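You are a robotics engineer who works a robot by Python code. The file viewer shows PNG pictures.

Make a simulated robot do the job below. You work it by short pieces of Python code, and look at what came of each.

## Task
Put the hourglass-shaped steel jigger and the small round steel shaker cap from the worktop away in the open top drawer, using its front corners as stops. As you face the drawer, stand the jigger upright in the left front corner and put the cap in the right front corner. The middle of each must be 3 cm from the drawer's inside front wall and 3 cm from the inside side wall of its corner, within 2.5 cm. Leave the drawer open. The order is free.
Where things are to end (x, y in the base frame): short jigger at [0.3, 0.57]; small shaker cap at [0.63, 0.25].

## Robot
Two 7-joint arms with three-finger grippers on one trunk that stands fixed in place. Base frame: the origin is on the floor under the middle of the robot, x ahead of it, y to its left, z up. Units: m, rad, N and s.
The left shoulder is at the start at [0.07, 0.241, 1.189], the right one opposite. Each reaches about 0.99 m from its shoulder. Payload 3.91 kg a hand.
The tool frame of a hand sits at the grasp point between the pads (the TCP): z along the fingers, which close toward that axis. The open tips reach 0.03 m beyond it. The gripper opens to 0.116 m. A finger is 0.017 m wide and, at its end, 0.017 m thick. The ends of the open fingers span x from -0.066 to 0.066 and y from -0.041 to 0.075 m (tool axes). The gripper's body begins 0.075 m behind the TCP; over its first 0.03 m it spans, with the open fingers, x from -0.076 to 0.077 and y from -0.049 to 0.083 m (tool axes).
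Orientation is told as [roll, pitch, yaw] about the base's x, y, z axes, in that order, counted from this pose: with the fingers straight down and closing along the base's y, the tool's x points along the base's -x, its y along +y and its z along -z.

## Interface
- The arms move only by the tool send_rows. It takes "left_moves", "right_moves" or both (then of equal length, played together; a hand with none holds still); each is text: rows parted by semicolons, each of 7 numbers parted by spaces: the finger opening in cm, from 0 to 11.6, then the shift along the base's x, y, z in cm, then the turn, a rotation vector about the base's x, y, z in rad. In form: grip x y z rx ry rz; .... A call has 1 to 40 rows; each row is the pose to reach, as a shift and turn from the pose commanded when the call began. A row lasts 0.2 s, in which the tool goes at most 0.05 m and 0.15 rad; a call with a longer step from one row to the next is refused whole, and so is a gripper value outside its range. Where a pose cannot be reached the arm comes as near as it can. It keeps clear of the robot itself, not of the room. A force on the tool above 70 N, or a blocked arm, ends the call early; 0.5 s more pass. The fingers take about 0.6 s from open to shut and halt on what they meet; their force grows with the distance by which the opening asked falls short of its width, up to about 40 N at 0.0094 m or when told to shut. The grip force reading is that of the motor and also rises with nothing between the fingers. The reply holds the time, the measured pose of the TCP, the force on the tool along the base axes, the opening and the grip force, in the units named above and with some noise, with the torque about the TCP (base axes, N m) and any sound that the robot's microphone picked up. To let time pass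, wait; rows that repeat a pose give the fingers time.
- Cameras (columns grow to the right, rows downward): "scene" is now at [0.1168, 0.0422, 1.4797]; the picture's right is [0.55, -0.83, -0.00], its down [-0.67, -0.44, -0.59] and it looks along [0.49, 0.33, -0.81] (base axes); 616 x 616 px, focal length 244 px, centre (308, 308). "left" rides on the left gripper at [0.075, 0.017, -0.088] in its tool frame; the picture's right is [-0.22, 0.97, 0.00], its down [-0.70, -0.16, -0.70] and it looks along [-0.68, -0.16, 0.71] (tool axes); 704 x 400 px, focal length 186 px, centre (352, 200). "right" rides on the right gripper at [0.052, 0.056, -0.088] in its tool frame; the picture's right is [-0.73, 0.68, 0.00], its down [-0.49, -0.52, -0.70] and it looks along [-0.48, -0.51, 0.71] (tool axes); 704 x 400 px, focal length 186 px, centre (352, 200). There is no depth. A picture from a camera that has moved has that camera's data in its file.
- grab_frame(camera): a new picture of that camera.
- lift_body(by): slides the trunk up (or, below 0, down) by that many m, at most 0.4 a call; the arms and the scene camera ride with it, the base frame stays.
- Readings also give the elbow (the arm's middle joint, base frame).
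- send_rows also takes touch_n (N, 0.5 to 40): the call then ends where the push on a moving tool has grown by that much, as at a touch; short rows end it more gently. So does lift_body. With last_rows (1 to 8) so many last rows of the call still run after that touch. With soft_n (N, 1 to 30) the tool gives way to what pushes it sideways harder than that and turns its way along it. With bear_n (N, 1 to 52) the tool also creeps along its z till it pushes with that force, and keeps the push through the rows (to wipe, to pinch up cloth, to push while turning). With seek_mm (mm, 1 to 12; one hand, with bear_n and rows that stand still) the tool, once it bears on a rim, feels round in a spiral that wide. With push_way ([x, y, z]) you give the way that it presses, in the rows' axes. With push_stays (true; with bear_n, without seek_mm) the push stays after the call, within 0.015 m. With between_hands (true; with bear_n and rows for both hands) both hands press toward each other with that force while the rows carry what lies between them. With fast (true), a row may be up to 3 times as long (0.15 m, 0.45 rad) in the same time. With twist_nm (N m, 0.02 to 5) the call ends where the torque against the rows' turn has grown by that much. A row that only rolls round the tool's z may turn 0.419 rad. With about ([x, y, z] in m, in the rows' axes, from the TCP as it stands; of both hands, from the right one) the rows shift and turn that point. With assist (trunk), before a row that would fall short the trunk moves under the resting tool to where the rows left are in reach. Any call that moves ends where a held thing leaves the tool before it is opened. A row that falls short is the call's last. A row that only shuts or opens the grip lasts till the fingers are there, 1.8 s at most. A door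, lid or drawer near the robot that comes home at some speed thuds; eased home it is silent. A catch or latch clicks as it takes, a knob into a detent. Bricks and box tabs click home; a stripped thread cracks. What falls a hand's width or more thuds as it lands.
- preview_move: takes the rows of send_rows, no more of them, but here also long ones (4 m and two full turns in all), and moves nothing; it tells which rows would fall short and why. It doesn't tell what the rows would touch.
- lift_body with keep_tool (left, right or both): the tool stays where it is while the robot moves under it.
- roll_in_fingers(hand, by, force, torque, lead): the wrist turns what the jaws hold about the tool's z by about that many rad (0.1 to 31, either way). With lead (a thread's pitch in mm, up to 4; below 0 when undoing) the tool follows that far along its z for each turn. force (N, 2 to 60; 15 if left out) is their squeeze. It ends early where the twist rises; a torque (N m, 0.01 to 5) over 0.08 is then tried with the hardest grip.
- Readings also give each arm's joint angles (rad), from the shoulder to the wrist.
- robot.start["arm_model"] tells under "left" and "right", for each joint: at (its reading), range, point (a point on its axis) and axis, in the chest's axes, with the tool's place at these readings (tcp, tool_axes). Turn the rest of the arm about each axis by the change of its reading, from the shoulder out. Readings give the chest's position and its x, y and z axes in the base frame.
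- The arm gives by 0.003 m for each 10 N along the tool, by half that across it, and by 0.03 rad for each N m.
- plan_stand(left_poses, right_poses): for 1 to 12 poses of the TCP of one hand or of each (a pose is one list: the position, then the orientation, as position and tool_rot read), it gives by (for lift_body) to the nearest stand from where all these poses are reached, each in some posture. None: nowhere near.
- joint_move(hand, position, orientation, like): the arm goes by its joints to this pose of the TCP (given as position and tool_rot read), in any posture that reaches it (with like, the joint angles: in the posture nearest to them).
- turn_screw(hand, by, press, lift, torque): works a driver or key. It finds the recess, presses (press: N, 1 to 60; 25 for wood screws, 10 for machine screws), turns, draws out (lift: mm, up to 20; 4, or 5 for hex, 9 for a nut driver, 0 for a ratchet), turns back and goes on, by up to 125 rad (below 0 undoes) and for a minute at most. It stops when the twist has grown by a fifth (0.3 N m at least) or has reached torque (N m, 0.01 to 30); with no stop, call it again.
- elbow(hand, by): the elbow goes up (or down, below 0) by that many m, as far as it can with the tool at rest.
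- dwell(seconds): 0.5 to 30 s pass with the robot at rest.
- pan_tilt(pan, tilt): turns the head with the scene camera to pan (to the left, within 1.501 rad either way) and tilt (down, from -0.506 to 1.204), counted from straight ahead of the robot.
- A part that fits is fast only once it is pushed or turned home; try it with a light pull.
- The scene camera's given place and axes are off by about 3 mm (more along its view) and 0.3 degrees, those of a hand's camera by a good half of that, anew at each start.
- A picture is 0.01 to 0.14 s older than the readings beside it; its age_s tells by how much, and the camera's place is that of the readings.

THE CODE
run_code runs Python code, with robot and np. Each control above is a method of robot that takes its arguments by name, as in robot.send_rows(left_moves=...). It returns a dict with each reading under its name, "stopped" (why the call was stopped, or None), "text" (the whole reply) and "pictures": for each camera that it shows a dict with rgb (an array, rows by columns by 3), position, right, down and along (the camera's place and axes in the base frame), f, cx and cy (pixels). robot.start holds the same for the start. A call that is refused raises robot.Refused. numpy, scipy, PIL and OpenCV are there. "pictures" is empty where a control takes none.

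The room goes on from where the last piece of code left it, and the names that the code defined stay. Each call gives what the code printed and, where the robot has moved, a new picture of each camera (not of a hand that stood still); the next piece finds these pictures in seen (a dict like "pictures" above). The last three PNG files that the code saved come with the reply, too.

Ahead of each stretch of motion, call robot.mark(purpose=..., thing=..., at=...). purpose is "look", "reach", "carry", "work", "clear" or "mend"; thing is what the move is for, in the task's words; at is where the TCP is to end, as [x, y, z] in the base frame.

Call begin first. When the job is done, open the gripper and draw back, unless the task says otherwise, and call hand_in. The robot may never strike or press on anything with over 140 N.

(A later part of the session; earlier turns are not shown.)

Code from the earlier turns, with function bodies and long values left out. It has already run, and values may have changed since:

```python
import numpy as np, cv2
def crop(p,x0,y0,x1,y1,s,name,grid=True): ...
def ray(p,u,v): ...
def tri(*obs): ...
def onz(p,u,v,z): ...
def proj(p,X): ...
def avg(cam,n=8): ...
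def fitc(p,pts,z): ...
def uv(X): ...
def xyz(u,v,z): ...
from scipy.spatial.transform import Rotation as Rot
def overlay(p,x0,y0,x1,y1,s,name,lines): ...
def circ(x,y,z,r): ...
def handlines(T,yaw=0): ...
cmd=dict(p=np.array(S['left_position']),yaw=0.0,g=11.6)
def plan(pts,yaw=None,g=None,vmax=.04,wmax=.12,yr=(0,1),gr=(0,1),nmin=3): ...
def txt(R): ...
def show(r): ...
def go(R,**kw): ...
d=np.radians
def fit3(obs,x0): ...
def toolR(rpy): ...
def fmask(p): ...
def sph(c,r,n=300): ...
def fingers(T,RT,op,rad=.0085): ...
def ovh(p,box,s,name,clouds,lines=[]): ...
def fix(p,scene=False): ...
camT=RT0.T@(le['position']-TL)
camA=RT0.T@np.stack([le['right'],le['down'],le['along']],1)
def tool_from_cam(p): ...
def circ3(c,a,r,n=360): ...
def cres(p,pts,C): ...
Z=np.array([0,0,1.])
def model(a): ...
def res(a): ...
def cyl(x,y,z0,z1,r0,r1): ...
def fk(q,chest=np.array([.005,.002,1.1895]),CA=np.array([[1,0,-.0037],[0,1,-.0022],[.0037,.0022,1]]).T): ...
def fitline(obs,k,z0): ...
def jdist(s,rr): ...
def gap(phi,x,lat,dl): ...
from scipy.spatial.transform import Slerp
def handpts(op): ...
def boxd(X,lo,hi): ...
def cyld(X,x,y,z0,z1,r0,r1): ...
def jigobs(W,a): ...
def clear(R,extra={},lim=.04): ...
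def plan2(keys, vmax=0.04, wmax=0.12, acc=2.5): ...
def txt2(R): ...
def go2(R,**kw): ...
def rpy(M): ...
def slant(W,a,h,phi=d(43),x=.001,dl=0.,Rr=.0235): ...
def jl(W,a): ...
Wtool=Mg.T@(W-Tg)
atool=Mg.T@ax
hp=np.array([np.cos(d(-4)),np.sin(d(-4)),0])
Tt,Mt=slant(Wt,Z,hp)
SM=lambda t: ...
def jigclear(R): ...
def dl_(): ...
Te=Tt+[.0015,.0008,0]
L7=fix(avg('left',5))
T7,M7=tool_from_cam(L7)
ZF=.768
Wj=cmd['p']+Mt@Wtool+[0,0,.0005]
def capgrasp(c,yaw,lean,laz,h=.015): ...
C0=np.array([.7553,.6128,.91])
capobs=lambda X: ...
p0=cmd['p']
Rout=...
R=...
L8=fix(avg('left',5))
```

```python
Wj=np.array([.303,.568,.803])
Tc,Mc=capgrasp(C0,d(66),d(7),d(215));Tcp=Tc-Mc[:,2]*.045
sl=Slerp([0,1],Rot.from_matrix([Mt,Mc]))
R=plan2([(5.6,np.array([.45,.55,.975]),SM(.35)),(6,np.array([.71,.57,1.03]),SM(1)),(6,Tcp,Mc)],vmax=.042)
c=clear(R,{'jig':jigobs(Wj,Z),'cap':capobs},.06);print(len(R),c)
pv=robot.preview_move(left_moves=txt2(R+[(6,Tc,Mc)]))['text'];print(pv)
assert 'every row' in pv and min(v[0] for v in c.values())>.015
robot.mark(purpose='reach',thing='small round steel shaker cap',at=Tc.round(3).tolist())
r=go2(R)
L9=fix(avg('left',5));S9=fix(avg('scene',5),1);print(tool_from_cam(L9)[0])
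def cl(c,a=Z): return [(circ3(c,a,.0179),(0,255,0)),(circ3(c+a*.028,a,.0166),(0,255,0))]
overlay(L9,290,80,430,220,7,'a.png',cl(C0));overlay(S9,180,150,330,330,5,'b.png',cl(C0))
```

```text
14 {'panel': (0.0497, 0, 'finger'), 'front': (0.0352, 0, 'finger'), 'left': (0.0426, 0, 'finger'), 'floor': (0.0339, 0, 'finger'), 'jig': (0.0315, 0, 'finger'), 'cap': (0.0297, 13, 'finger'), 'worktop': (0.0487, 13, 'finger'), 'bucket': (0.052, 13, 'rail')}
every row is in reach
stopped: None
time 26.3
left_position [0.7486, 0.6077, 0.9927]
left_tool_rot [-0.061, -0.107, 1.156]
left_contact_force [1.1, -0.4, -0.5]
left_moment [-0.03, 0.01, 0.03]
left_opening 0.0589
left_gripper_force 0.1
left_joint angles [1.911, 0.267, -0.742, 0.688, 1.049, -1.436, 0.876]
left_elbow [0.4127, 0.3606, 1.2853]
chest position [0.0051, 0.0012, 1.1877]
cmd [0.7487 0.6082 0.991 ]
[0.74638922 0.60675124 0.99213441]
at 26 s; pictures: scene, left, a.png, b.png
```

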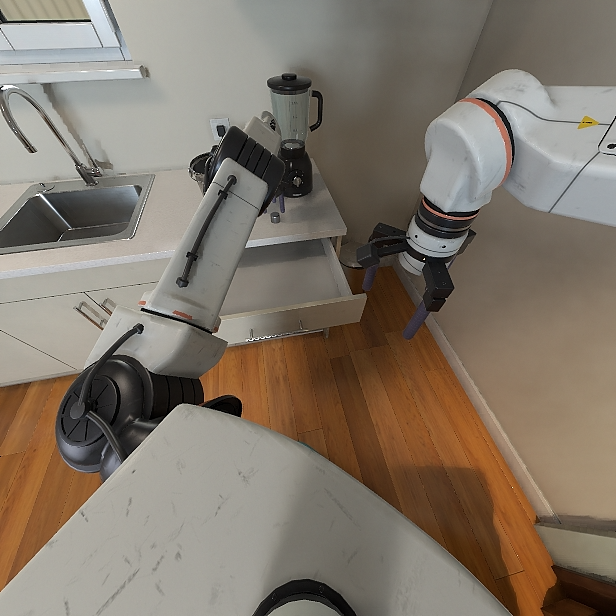

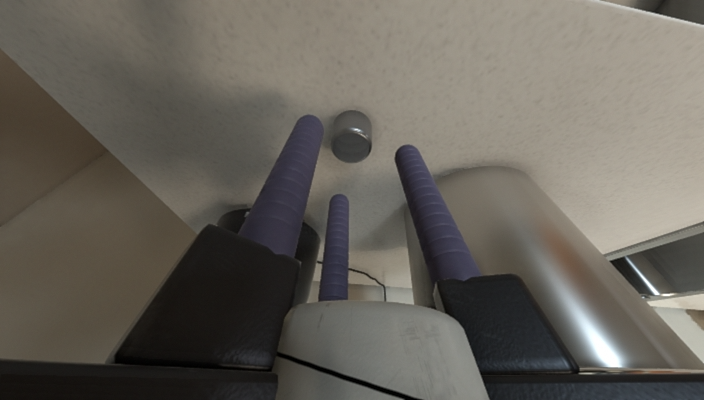

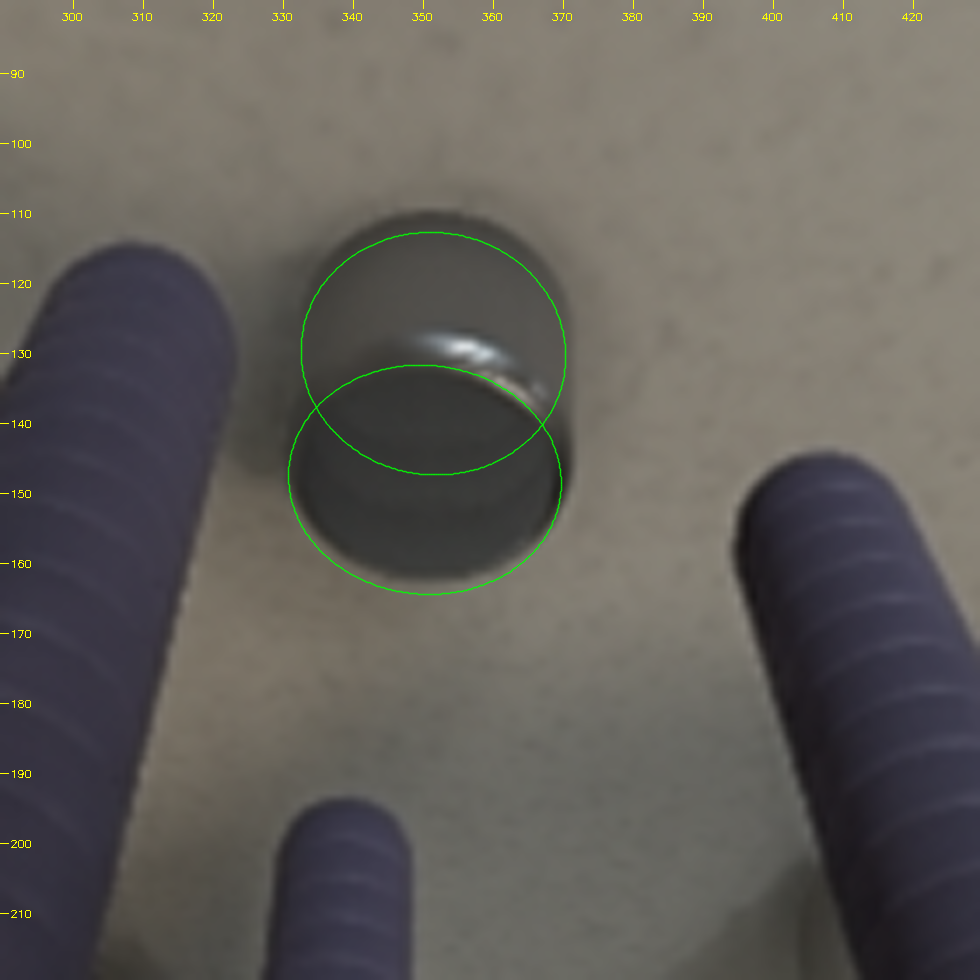

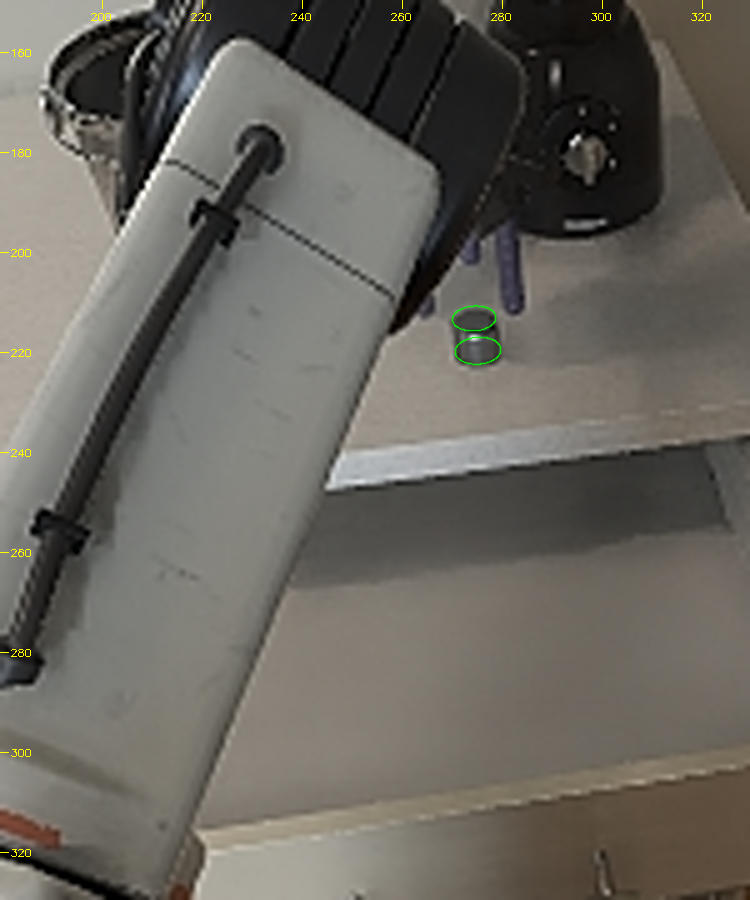

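```python
robot.mark(purpose='reach',thing='small round steel shaker cap',at=Tc.round(3).tolist())
Tcc=Tc+[-.0005,-.0005,-.0012]
R=plan2([(5.2,Tcc,Mc)],vmax=.014)
R+=[(g,Tcc,Mc) for g in (4.2,3.1)]
r=go2(R,touch_n=8)
L10=fix(avg('left',5));T10,M10=tool_from_cam(L10);print(T10)
Ctool=Mc.T@(C0-Tc);ctool=Mc.T@Z
overlay(L10,280,100,430,250,7,'a.png',cl(T10+M10@Ctool,M10@ctool))
```

```text
stopped: None
time 29.8
left_position [0.752, 0.6101, 0.9456]
left_tool_rot [-0.061, -0.107, 1.156]
left_contact_force [0.9, 1.0, 0.6]
left_moment [0.04, 0.01, -0.01]
left_opening 0.0376
left_gripper_force 26.0
left_joint angles [1.826, 0.293, -0.712, 0.634, 1.044, -1.386, 0.869]
left_elbow [0.4121, 0.3652, 1.2508]
chest position [0.005, 0.0011, 1.1877]
cmd [0.7527 0.6108 0.9451]
[0.75131197 0.60976574 0.94576743]
at 30 s; pictures: scene, left, a.png
```

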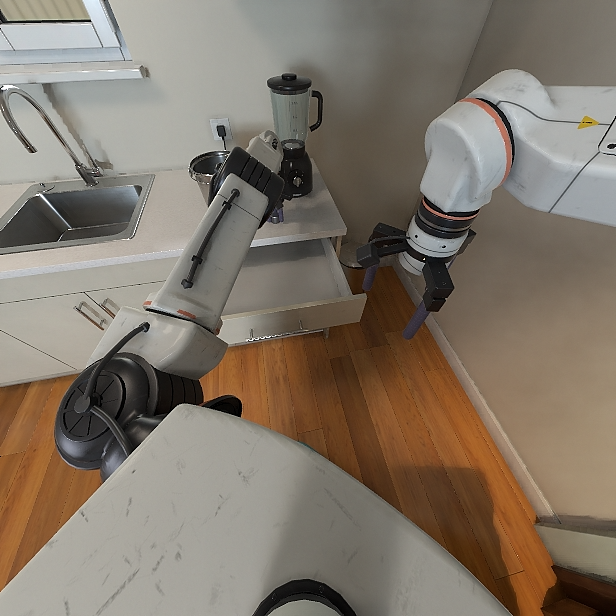

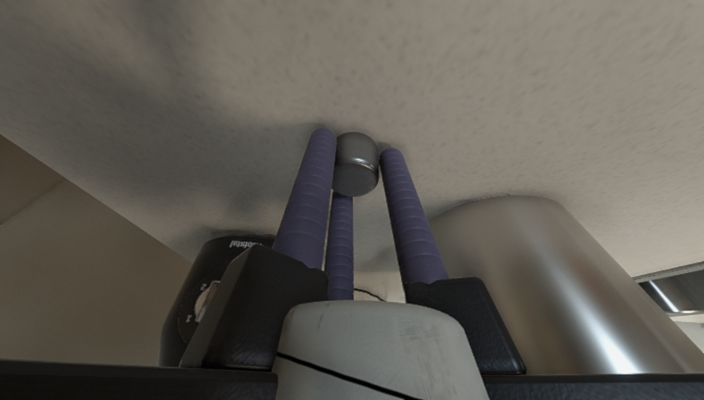

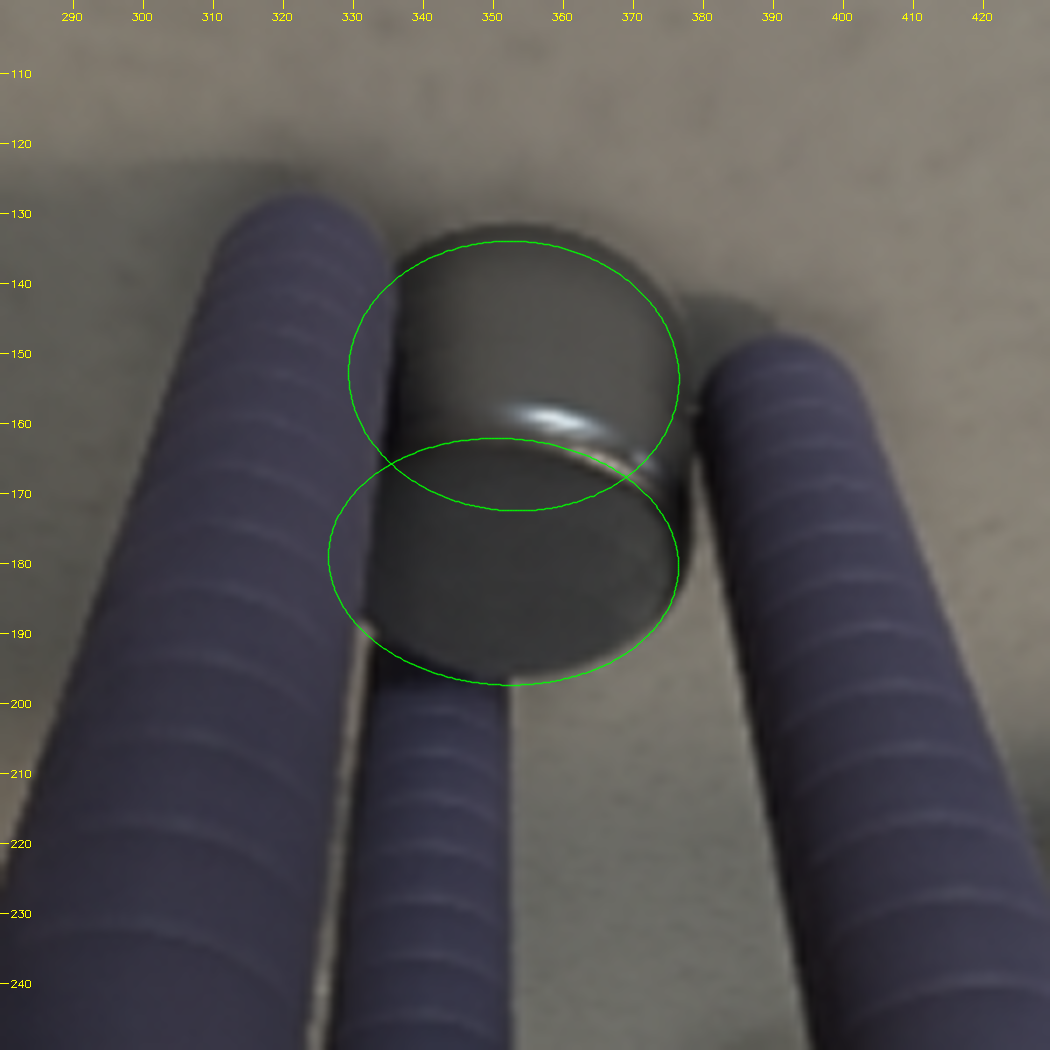

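```python
r10=r
Tq,Mq=capgrasp(xyz(.620,-.259,ZF),d(-58),d(7),d(91));Tqa=Tq+[0,.018,.04]
sl=Slerp([0,1],Rot.from_matrix([Mc,Mq]))
Rc=plan2([(3.1,cmd['p']+[-.008,-.012,.06],Mc),(3.1,np.array([.66,.42,.985]),SM(.5)),(3.1,np.array([.623,.285,.92]),SM(1)),(3.1,Tqa,Mq)],vmax=.04,wmax=.14)
print(len(Rc),clear(Rc,{},.06),clear(Rc[3:],{},.06))
print(robot.preview_move(left_moves=txt2(Rc+[(3.1,Tq,Mq)])))
def ik(q,x,M):
    q=np.array(q,float)
    for it in range(15):
        p,Rm,_=fk(q);e=np.r_[x-p,Rot.from_matrix(M@Rm.T).as_rotvec()]
        if np.abs(e).max()<1e-4: break
        J=np.zeros((6,7))
        for j in range(7):
            qq=q.copy();qq[j]+=1e-5;p2,R2,_=fk(qq);J[:,j]=np.r_[p2-p,Rot.from_matrix(R2@Rm.T).as_rotvec()]/1e-5
        q+=J.T@np.linalg.solve(J@J.T+1e-5*np.eye(6),e)
    return q
off=np.array([.003,.002,-.004])
q=[1.895, 0.073, -0.731, 1.578, 0.639, -1.321, 0.04]
keep=dict(cmd);cmd.update(p=np.array([.3813,.5627,.843]),R=Mt);s2=Slerp([0,1],Rot.from_matrix([Mt,Mc]))
Rold=plan2([(5.6,np.array([.45,.55,.975]),s2(.35).as_matrix()),(6,np.array([.71,.57,1.03]),Mc),(6,Tcp,Mc)],vmax=.042);cmd.update(keep)
for g,x,M in Rold: q=ik(q,x-off,M)
print('check',q.round(3),'real [1.911, 0.267, -0.742, 0.688, 1.049, -1.436, 0.876]')
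q=r10['left_joint angles']
for g,x,M in Rc: q=ik(q,x-off,M);print(x.round(3),q.round(2),fk(q)[2][3].round(3))
```

```text
20 {'worktop': (0.0111, 0, 'finger'), 'bucket': (0.0533, 0, 'rail'), 'right': (0.0228, 19, 'finger'), 'panel': (0.0375, 19, 'finger'), 'front': (0.023, 19, 'finger'), 'floor': (0.045, 19, 'finger')} {'worktop': (0.0534, 2, 'finger'), 'right': (0.0228, 16, 'finger'), 'panel': (0.0375, 16, 'finger'), 'front': (0.023, 16, 'finger'), 'floor': (0.045, 16, 'finger')}
{'stopped': None, 'text': 'every row is in reach', 'every row is in reach': '', 'pictures': {}}
check [ 1.896  0.275 -0.74   0.657  1.057 -1.455  0.891] real [1.911, 0.267, -0.742, 0.688, 1.049, -1.436, 0.876]
[0.751 0.609 0.952] [ 1.83  0.29 -0.71  0.63  1.04 -1.4   0.88] [0.414 0.368 1.256]
[0.746 0.599 0.972] [ 1.9   0.25 -0.72  0.73  1.03 -1.38  0.81] [0.413 0.354 1.281]
[0.733 0.573 0.99 ] [ 2.01  0.17 -0.72  0.92  1.02 -1.32  0.63] [0.408 0.326 1.32 ]
[0.721 0.549 0.996] [ 2.08  0.12 -0.7   1.05  1.01 -1.27  0.45] [0.402 0.306 1.344]
[0.711 0.527 0.996] [ 2.13  0.08 -0.68  1.16  1.   -1.22  0.29] [0.396 0.29  1.362]
[0.7   0.505 0.995] [ 2.17  0.04 -0.65  1.25  0.98 -1.17  0.14] [0.39  0.277 1.377]
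[0.691 0.484 0.992] [ 2.21  0.02 -0.62  1.33  0.97 -1.13 -0.01] [0.383 0.267 1.389]
[0.681 0.463 0.988] [ 2.24 -0.01 -0.59  1.4   0.96 -1.1  -0.15] [0.377 0.258 1.399]
[0.673 0.442 0.984] [ 2.27 -0.02 -0.55  1.46  0.94 -1.07 -0.29] [0.371 0.251 1.408]
[0.665 0.423 0.979] [ 2.3  -0.04 -0.52  1.51  0.93 -1.04 -0.41] [0.366 0.245 1.415]
[0.658 0.403 0.973] [ 2.32 -0.05 -0.48  1.55  0.91 -1.01 -0.54] [0.362 0.24  1.42 ]
[0.651 0.385 0.966] [ 2.33 -0.05 -0.44  1.58  0.89 -0.99 -0.66] [0.359 0.237 1.424]
[0.646 0.367 0.959] [ 2.34 -0.06 -0.4   1.61  0.86 -0.97 -0.77] [0.357 0.234 1.427]
[0.641 0.351 0.952] [ 2.35 -0.06 -0.37  1.63  0.84 -0.95 -0.88] [0.356 0.233 1.428]
[0.637 0.334 0.942] [ 2.35 -0.06 -0.33  1.65  0.81 -0.92 -0.98] [0.356 0.231 1.427]
[0.632 0.317 0.929] [ 2.34 -0.06 -0.29  1.66  0.78 -0.89 -1.09] [0.359 0.229 1.424]
[0.627 0.299 0.908] [ 2.31 -0.06 -0.25  1.67  0.75 -0.85 -1.2 ] [0.365 0.228 1.416]
[0.623 0.282 0.874] [ 2.26 -0.06 -0.21  1.67  0.73 -0.79 -1.3 ] [0.378 0.227 1.399]
[0.622 0.277 0.852] [ 2.21 -0.06 -0.19  1.66  0.73 -0.75 -1.33] [0.386 0.227 1.385]
[0.622 0.276 0.844] [ 2.2  -0.05 -0.19  1.65  0.73 -0.73 -1.34] [0.389 0.228 1.38 ]
at 30 s; pictures: scene
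```

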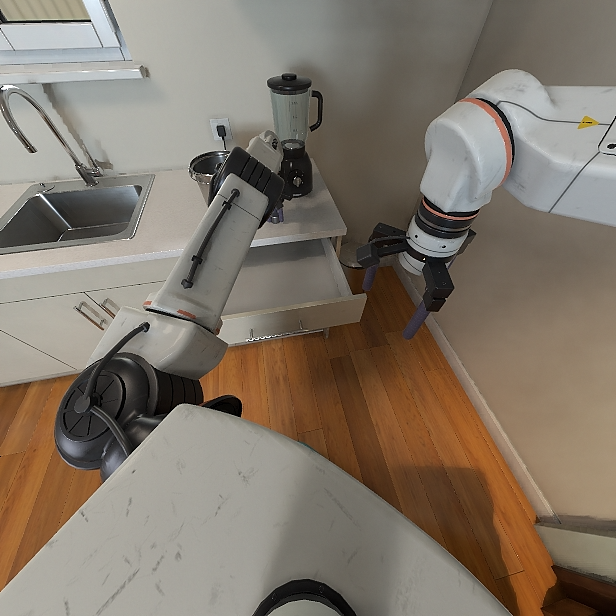

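```python
robot.mark(purpose='carry',thing='small round steel shaker cap',at=Tq.round(3).tolist())
r=go2(Rc)
L11=fix(avg('left',5));T11,M11=tool_from_cam(L11);print(T11)
overlay(L11,0,0,704,400,2,'a.png',cl(T11+M11@Ctool,M11@ctool)+dl_())
overlay(L11,280,100,430,250,7,'b.png',cl(T11+M11@Ctool,M11@ctool)+dl_())
```

```text
stopped: None
time 34.8
left_position [0.6196, 0.2767, 0.8453]
left_tool_rot [-0.061, -0.108, -1.011]
left_contact_force [-0.4, -0.5, -0.9]
left_moment [0.01, -0.01, 0.0]
left_opening 0.0376
left_gripper_force 26.0
left_joint angles [2.203, -0.056, -0.197, 1.665, 0.745, -0.73, -1.365]
left_elbow [0.3867, 0.2267, 1.3826]
chest position [0.0043, 0.0002, 1.1875]
cmd [0.6215 0.2759 0.8443]
[0.61982946 0.27570014 0.84455698]
at 35 s; pictures: scene, left, a.png, b.png
```

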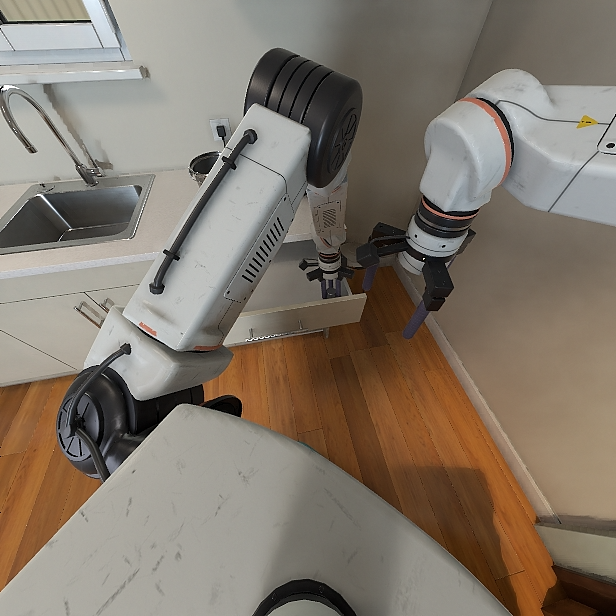

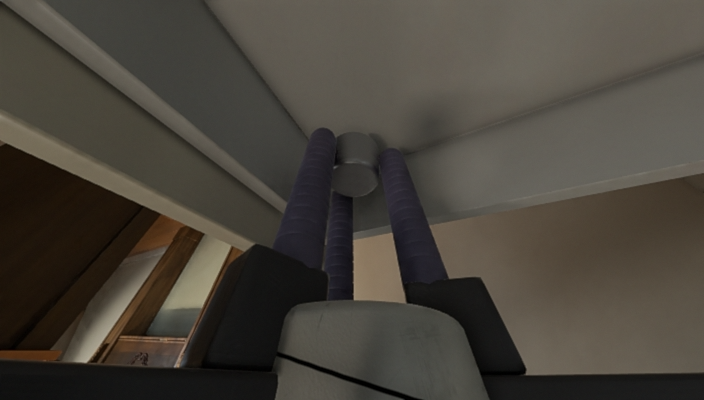

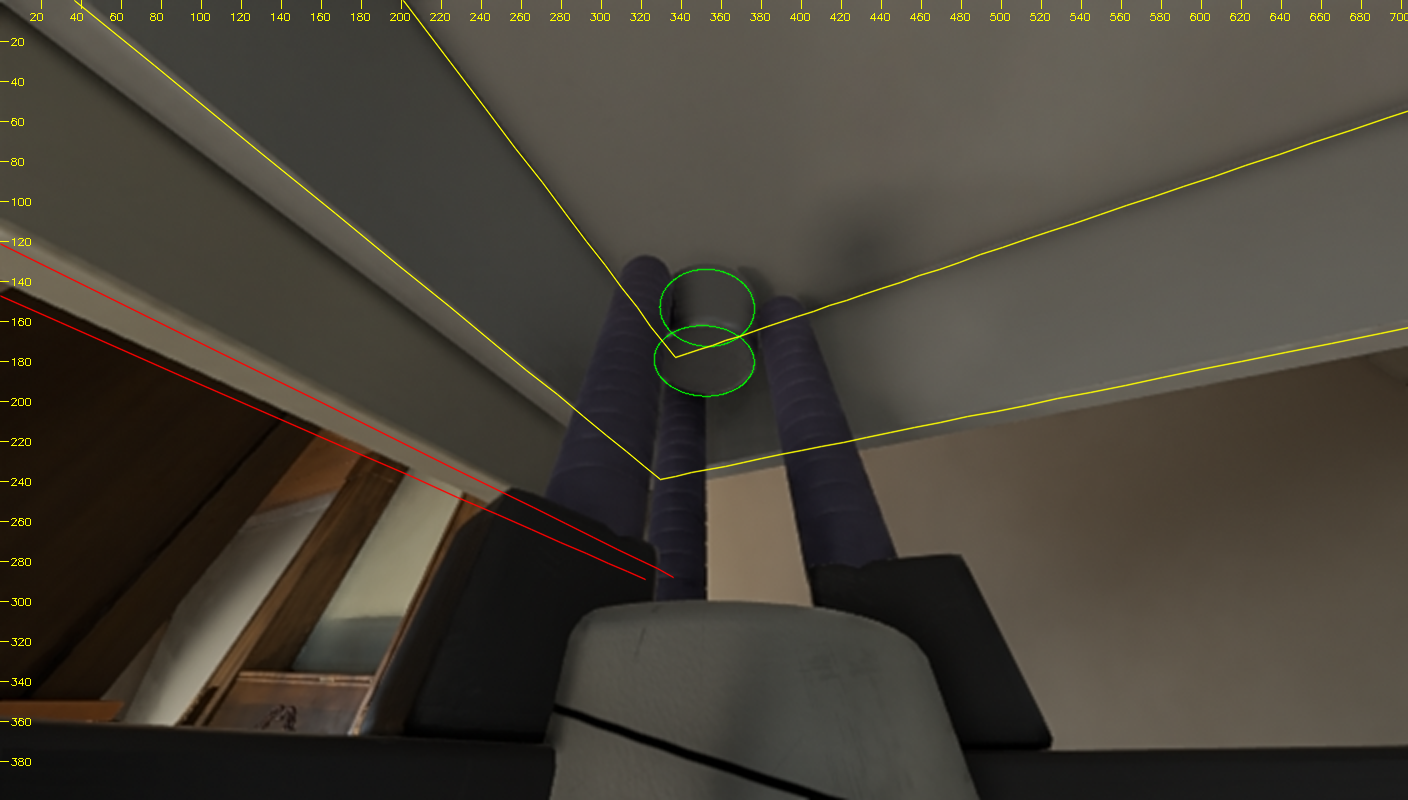

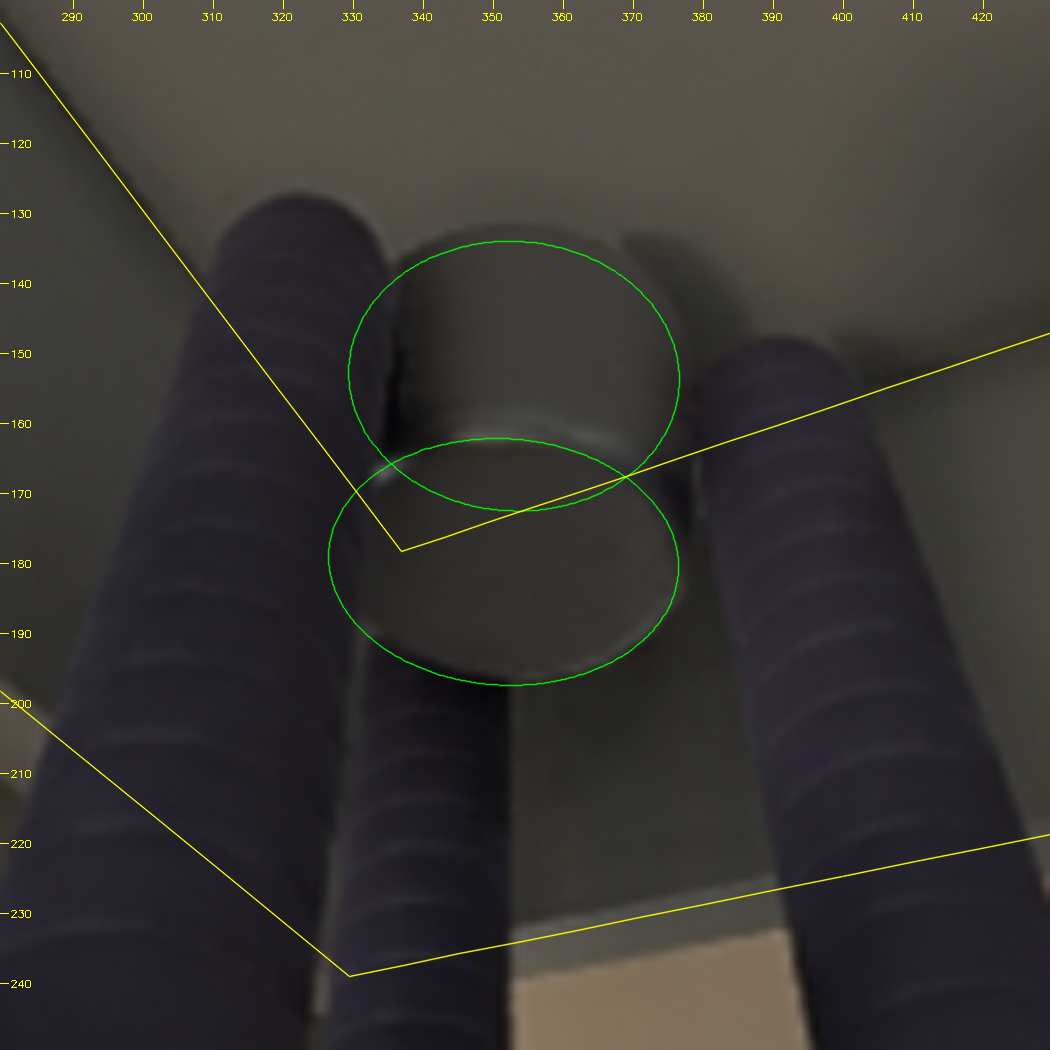

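```python
Te=Tq+[.002,-.002,-.0007]
robot.mark(purpose='carry',thing='small round steel shaker cap',at=Te.round(3).tolist())
R=[(3.1,Te+o,Mq) for o in ([-.001,.016,.037],[0,.009,.029],[0,.003,.02],[0,.001,.012],[0,0,.006],[0,0,.003],[0,0,.001],[0,0,-.001],[0,0,-.003],[0,0,-.005])]
print(clear([(3.76,x,M) for g,x,M in R[:-2]]),clear([(4.5,Te,Mq)]))
r=go2(R,touch_n=3)
L12=fix(avg('left',5));T12,M12=tool_from_cam(L12);print(T12,uv(T12+M12@Ctool))
overlay(L12,180,60,520,300,4,'a.png',cl(T12+M12@Ctool,M12@ctool)+dl_())
```

```text
{'panel': (0.0125, 7, 'rail'), 'front': (0.008, 4, 'finger'), 'right': (0.0049, 7, 'finger'), 'floor': (0.0031, 7, 'finger')} {'panel': (0.0135, 0, 'rail'), 'front': (0.0055, 0, 'finger'), 'right': (0.0022, 0, 'finger'), 'floor': (0.0039, 0, 'finger')}
stopped: stopped in row 10 (left hand): the force on the tool changed by as much as was asked; the commanded pose now lies on the row's line, as far along as the tool got
time 38.1
left_position [0.6224, 0.256, 0.8029]
left_tool_rot [-0.061, -0.108, -1.011]
left_contact_force [0.6, -0.7, 0.4]
left_moment [0.01, -0.03, -0.02]
left_opening 0.0376
left_gripper_force 26.2
left_joint angles [2.112, -0.079, -0.171, 1.623, 0.766, -0.667, -1.381]
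left_elbow [0.4047, 0.218, 1.3489]
chest position [0.0043, 0.0001, 1.1878]
cmd [0.6224 0.256  0.8029]
[0.62268244 0.25430114 0.80467911] [ 0.6184 -0.2623  0.7683]
at 38 s; pictures: scene, left, a.png
```

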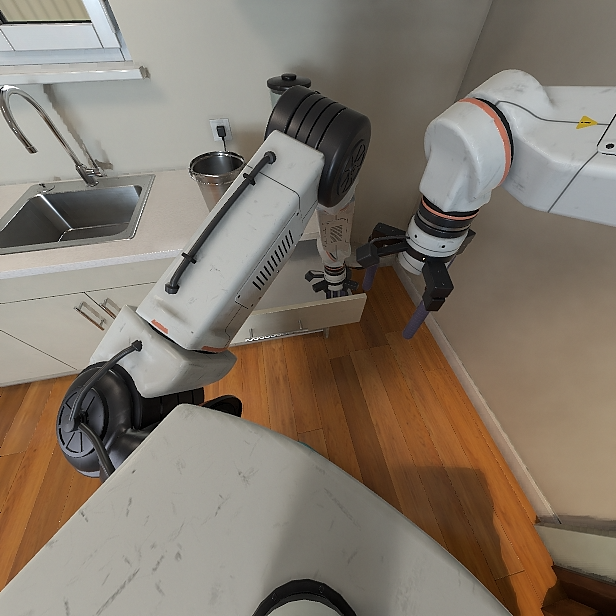

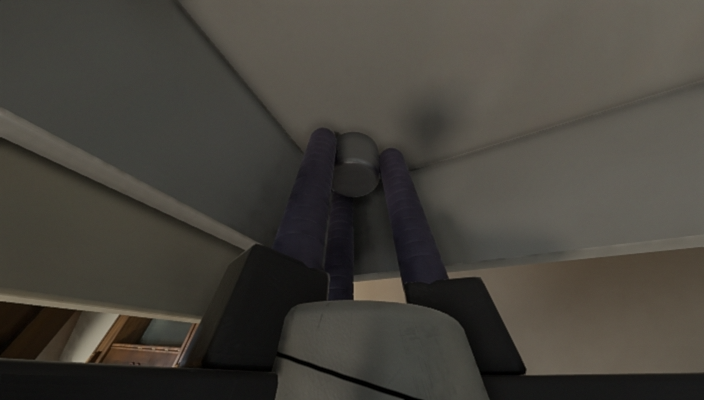

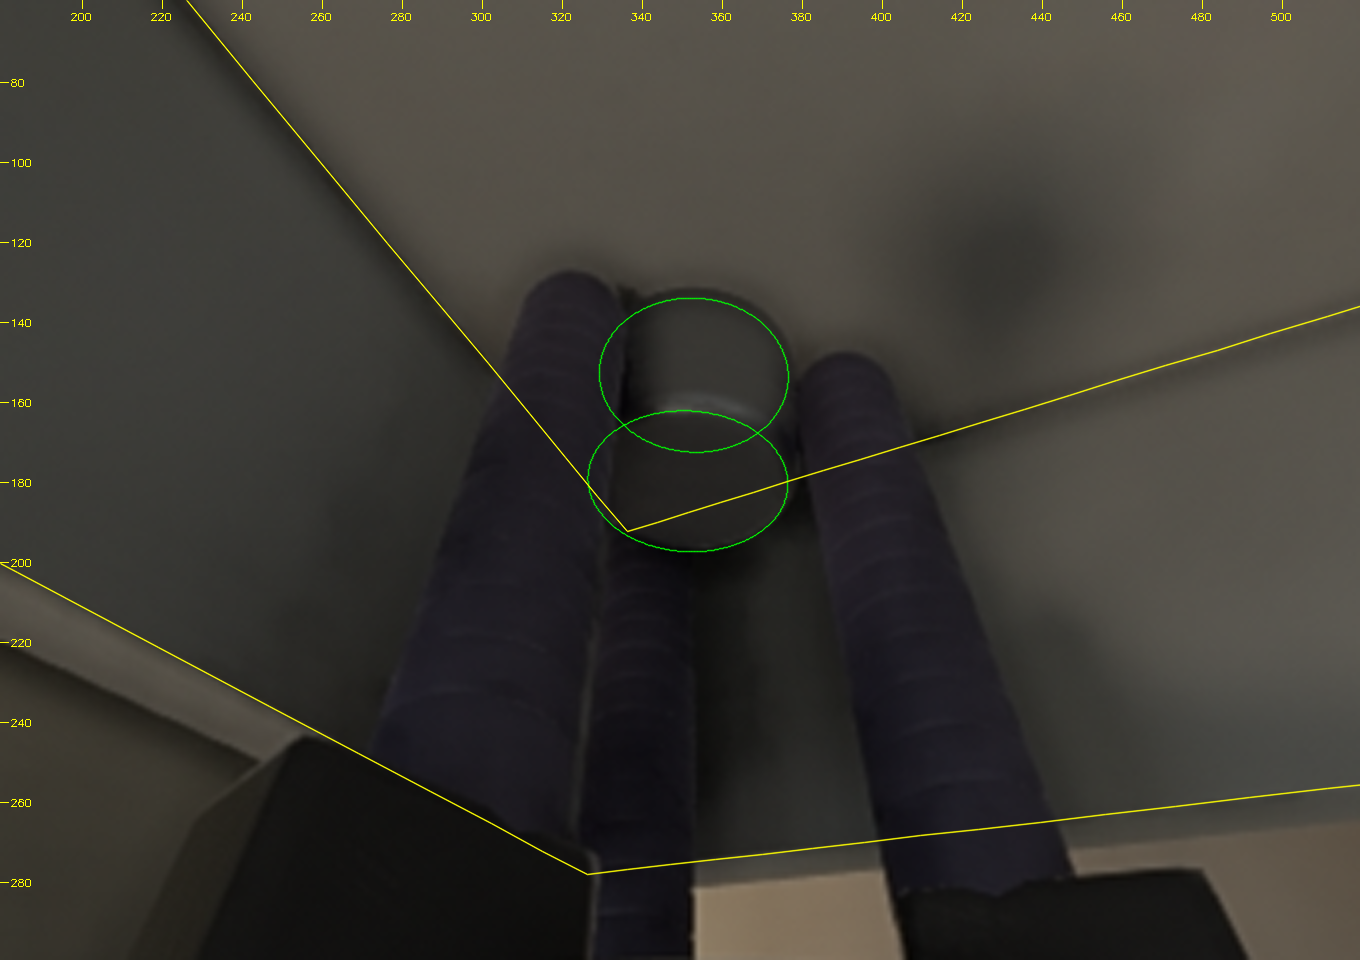

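```python
cmd.update(p=np.array([Te[0],Te[1],.803]),R=Mq);p0=cmd['p'].copy();Cf=np.array([.6226,.253,ZF])
Pe=np.array([.57,.38,1.11])
cmd['g']=4.4
R=[(4.4,p0,Mq)]+plan2([(4.4,p0+[0,.001,.05],Mq),(4.8,p0+[0,.008,.14],Mq),(9,Pe,Mq)],vmax=.045,acc=3)
c=clear(R,{'cap':lambda X:cyld(X,Cf[0],Cf[1],ZF,ZF+.028,.0185,.017)});print(len(R),c)
q=r['left_joint angles']
for g,x,M in R: q=ik(q,x-off,M)
print(q.round(2),fk(q)[2][3].round(3))
A=Mq@camA;print('cap px',proj(dict(position=Pe+Mq@camT,right=A[:,0],down=A[:,1],along=A[:,2],f=185.9,cx=352,cy=200),Cf+Z*.014))
pv=robot.preview_move(left_moves=txt2(R))['text'];print(pv)
assert 'every row' in pv and min(v[0] for v in c.values())>.001
robot.mark(purpose='clear',thing='small round steel shaker cap',at=Pe.tolist())
r=go2(R)
L13=fix(avg('left',6));S13=fix(avg('scene',6),1)
u0,v0=proj(L13,Cf).astype(int)
overlay(L13,u0-60,max(v0-50,0),u0+60,v0+60,8,'a.png',cl(Cf)+dl_());overlay(S13,160,135,380,350,5,'b.png',dl_()[-2:]+[(circ3(Wj+Z*.044,Z,.022),(0,255,0)),(circ3([.7005,.7993,1.102],Z,.0895),(0,255,0))])
```

```text
12 {'panel': (0.0128, 0, 'rail'), 'front': (0.0059, 0, 'finger'), 'right': (0.0025, 0, 'finger'), 'floor': (0.0032, 0, 'finger'), 'cap': (0.0032, 0, 'finger')}
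[ 2.71 -0.02 -0.41  1.73  0.69 -1.27 -1.2 ] [0.254 0.249 1.513]
cap px [361.42685287 123.44879854]
every row is in reach
stopped: None
time 42.0
left_position [0.5678, 0.3805, 1.1094]
left_tool_rot [-0.062, -0.108, -1.007]
left_contact_force [-0.2, 0.0, 0.1]
left_moment [-0.01, -0.01, 0.01]
left_opening 0.0889
left_gripper_force 0.1
left_joint angles [2.717, -0.007, -0.408, 1.742, 0.681, -1.262, -1.206]
left_elbow [0.2513, 0.2503, 1.5123]
chest position [0.0043, 0.0003, 1.1877]
cmd [0.57 0.38 1.11]
at 42 s; pictures: scene, left, a.png, b.png
```

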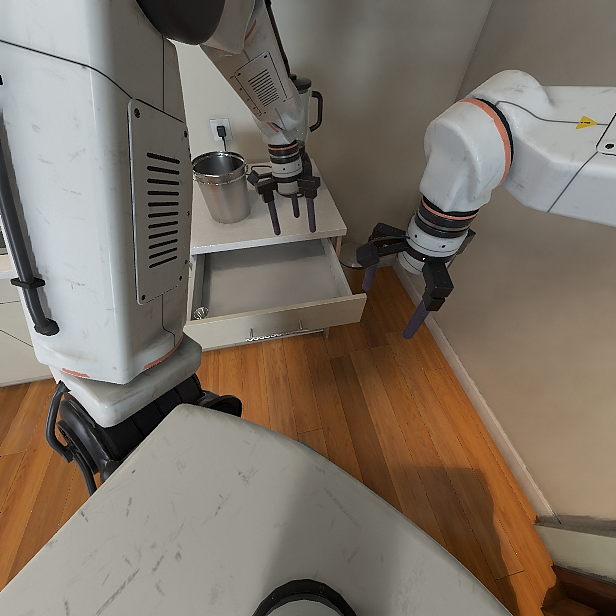

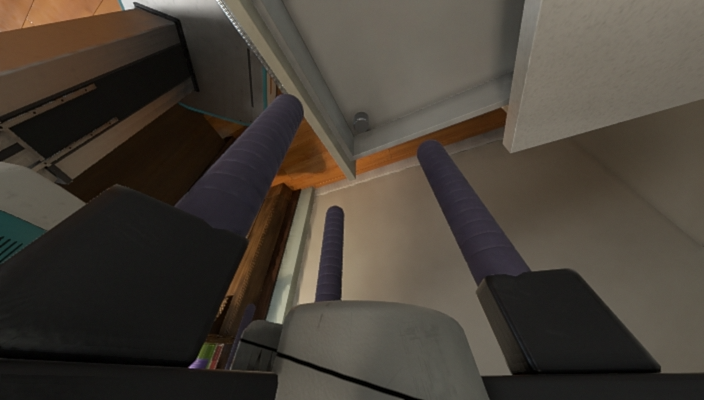

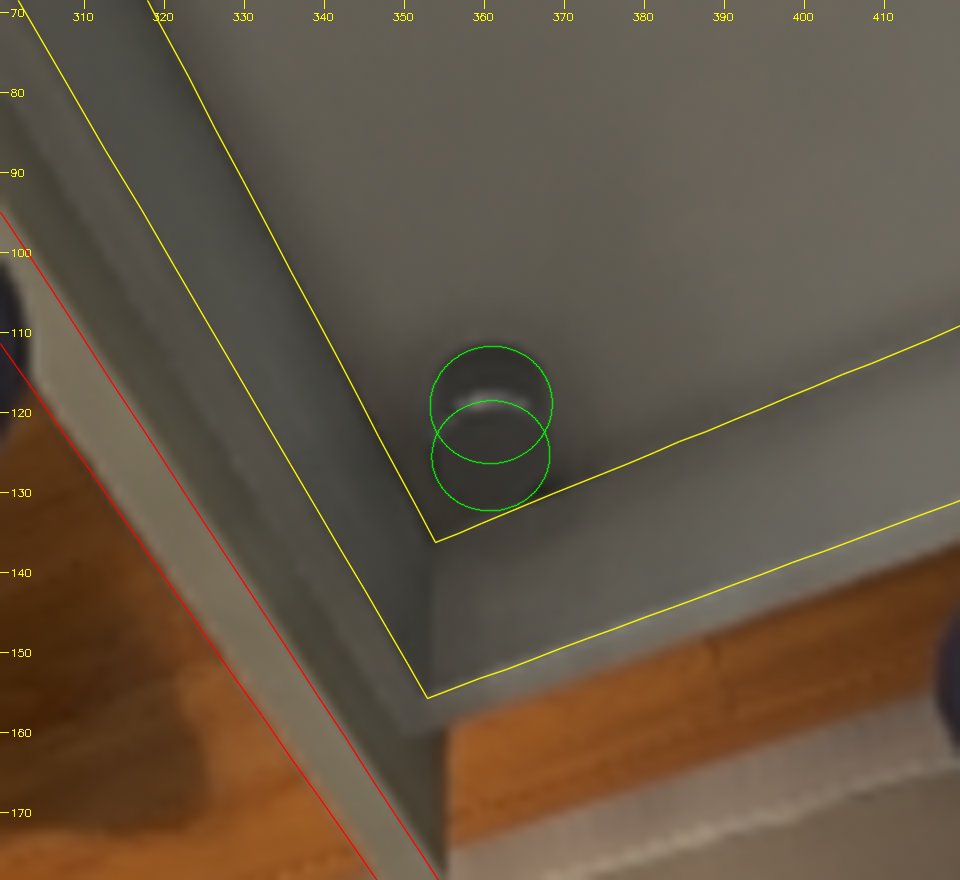

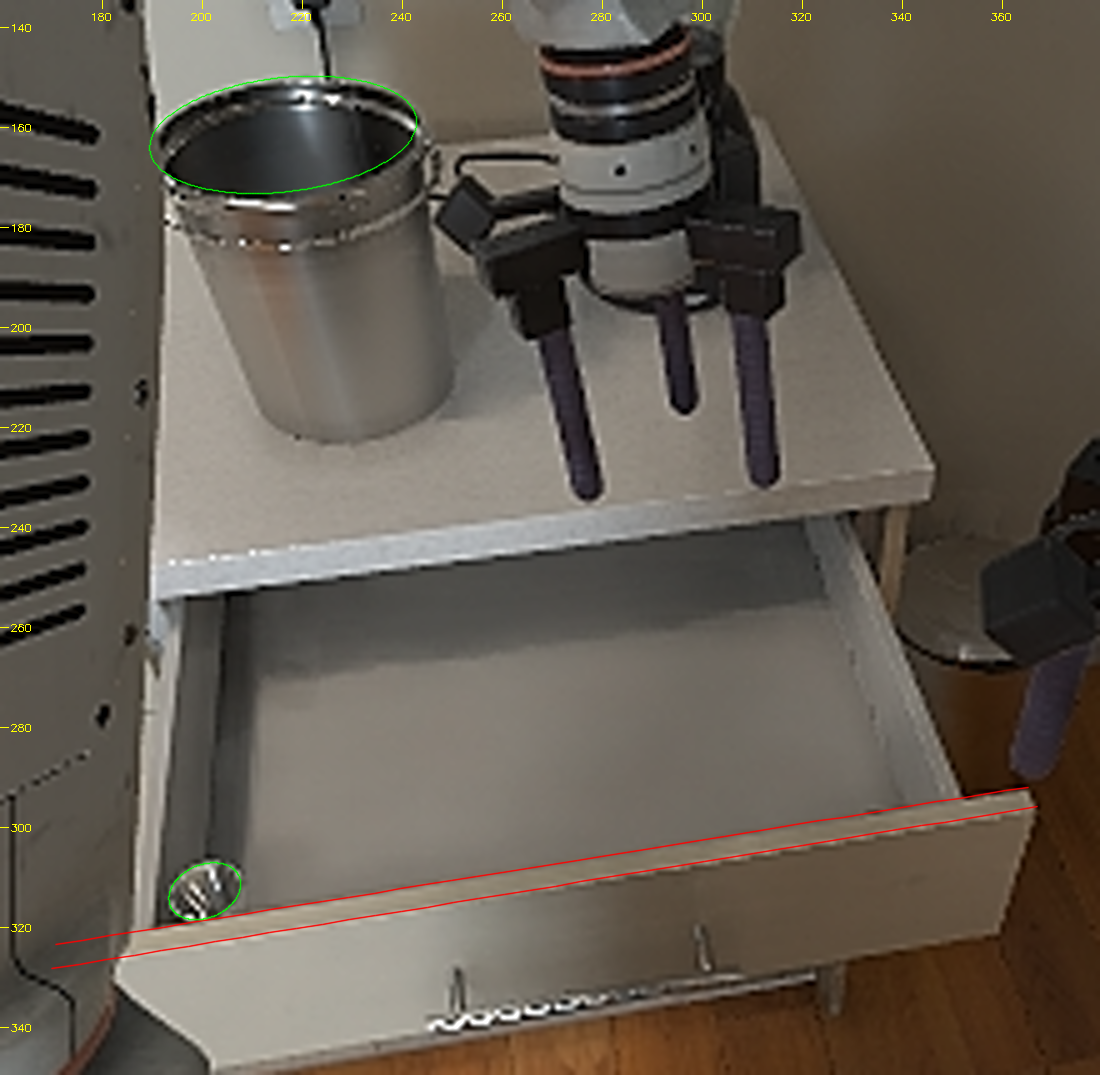

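Request:
hand_in()

```text
Handed in.
```

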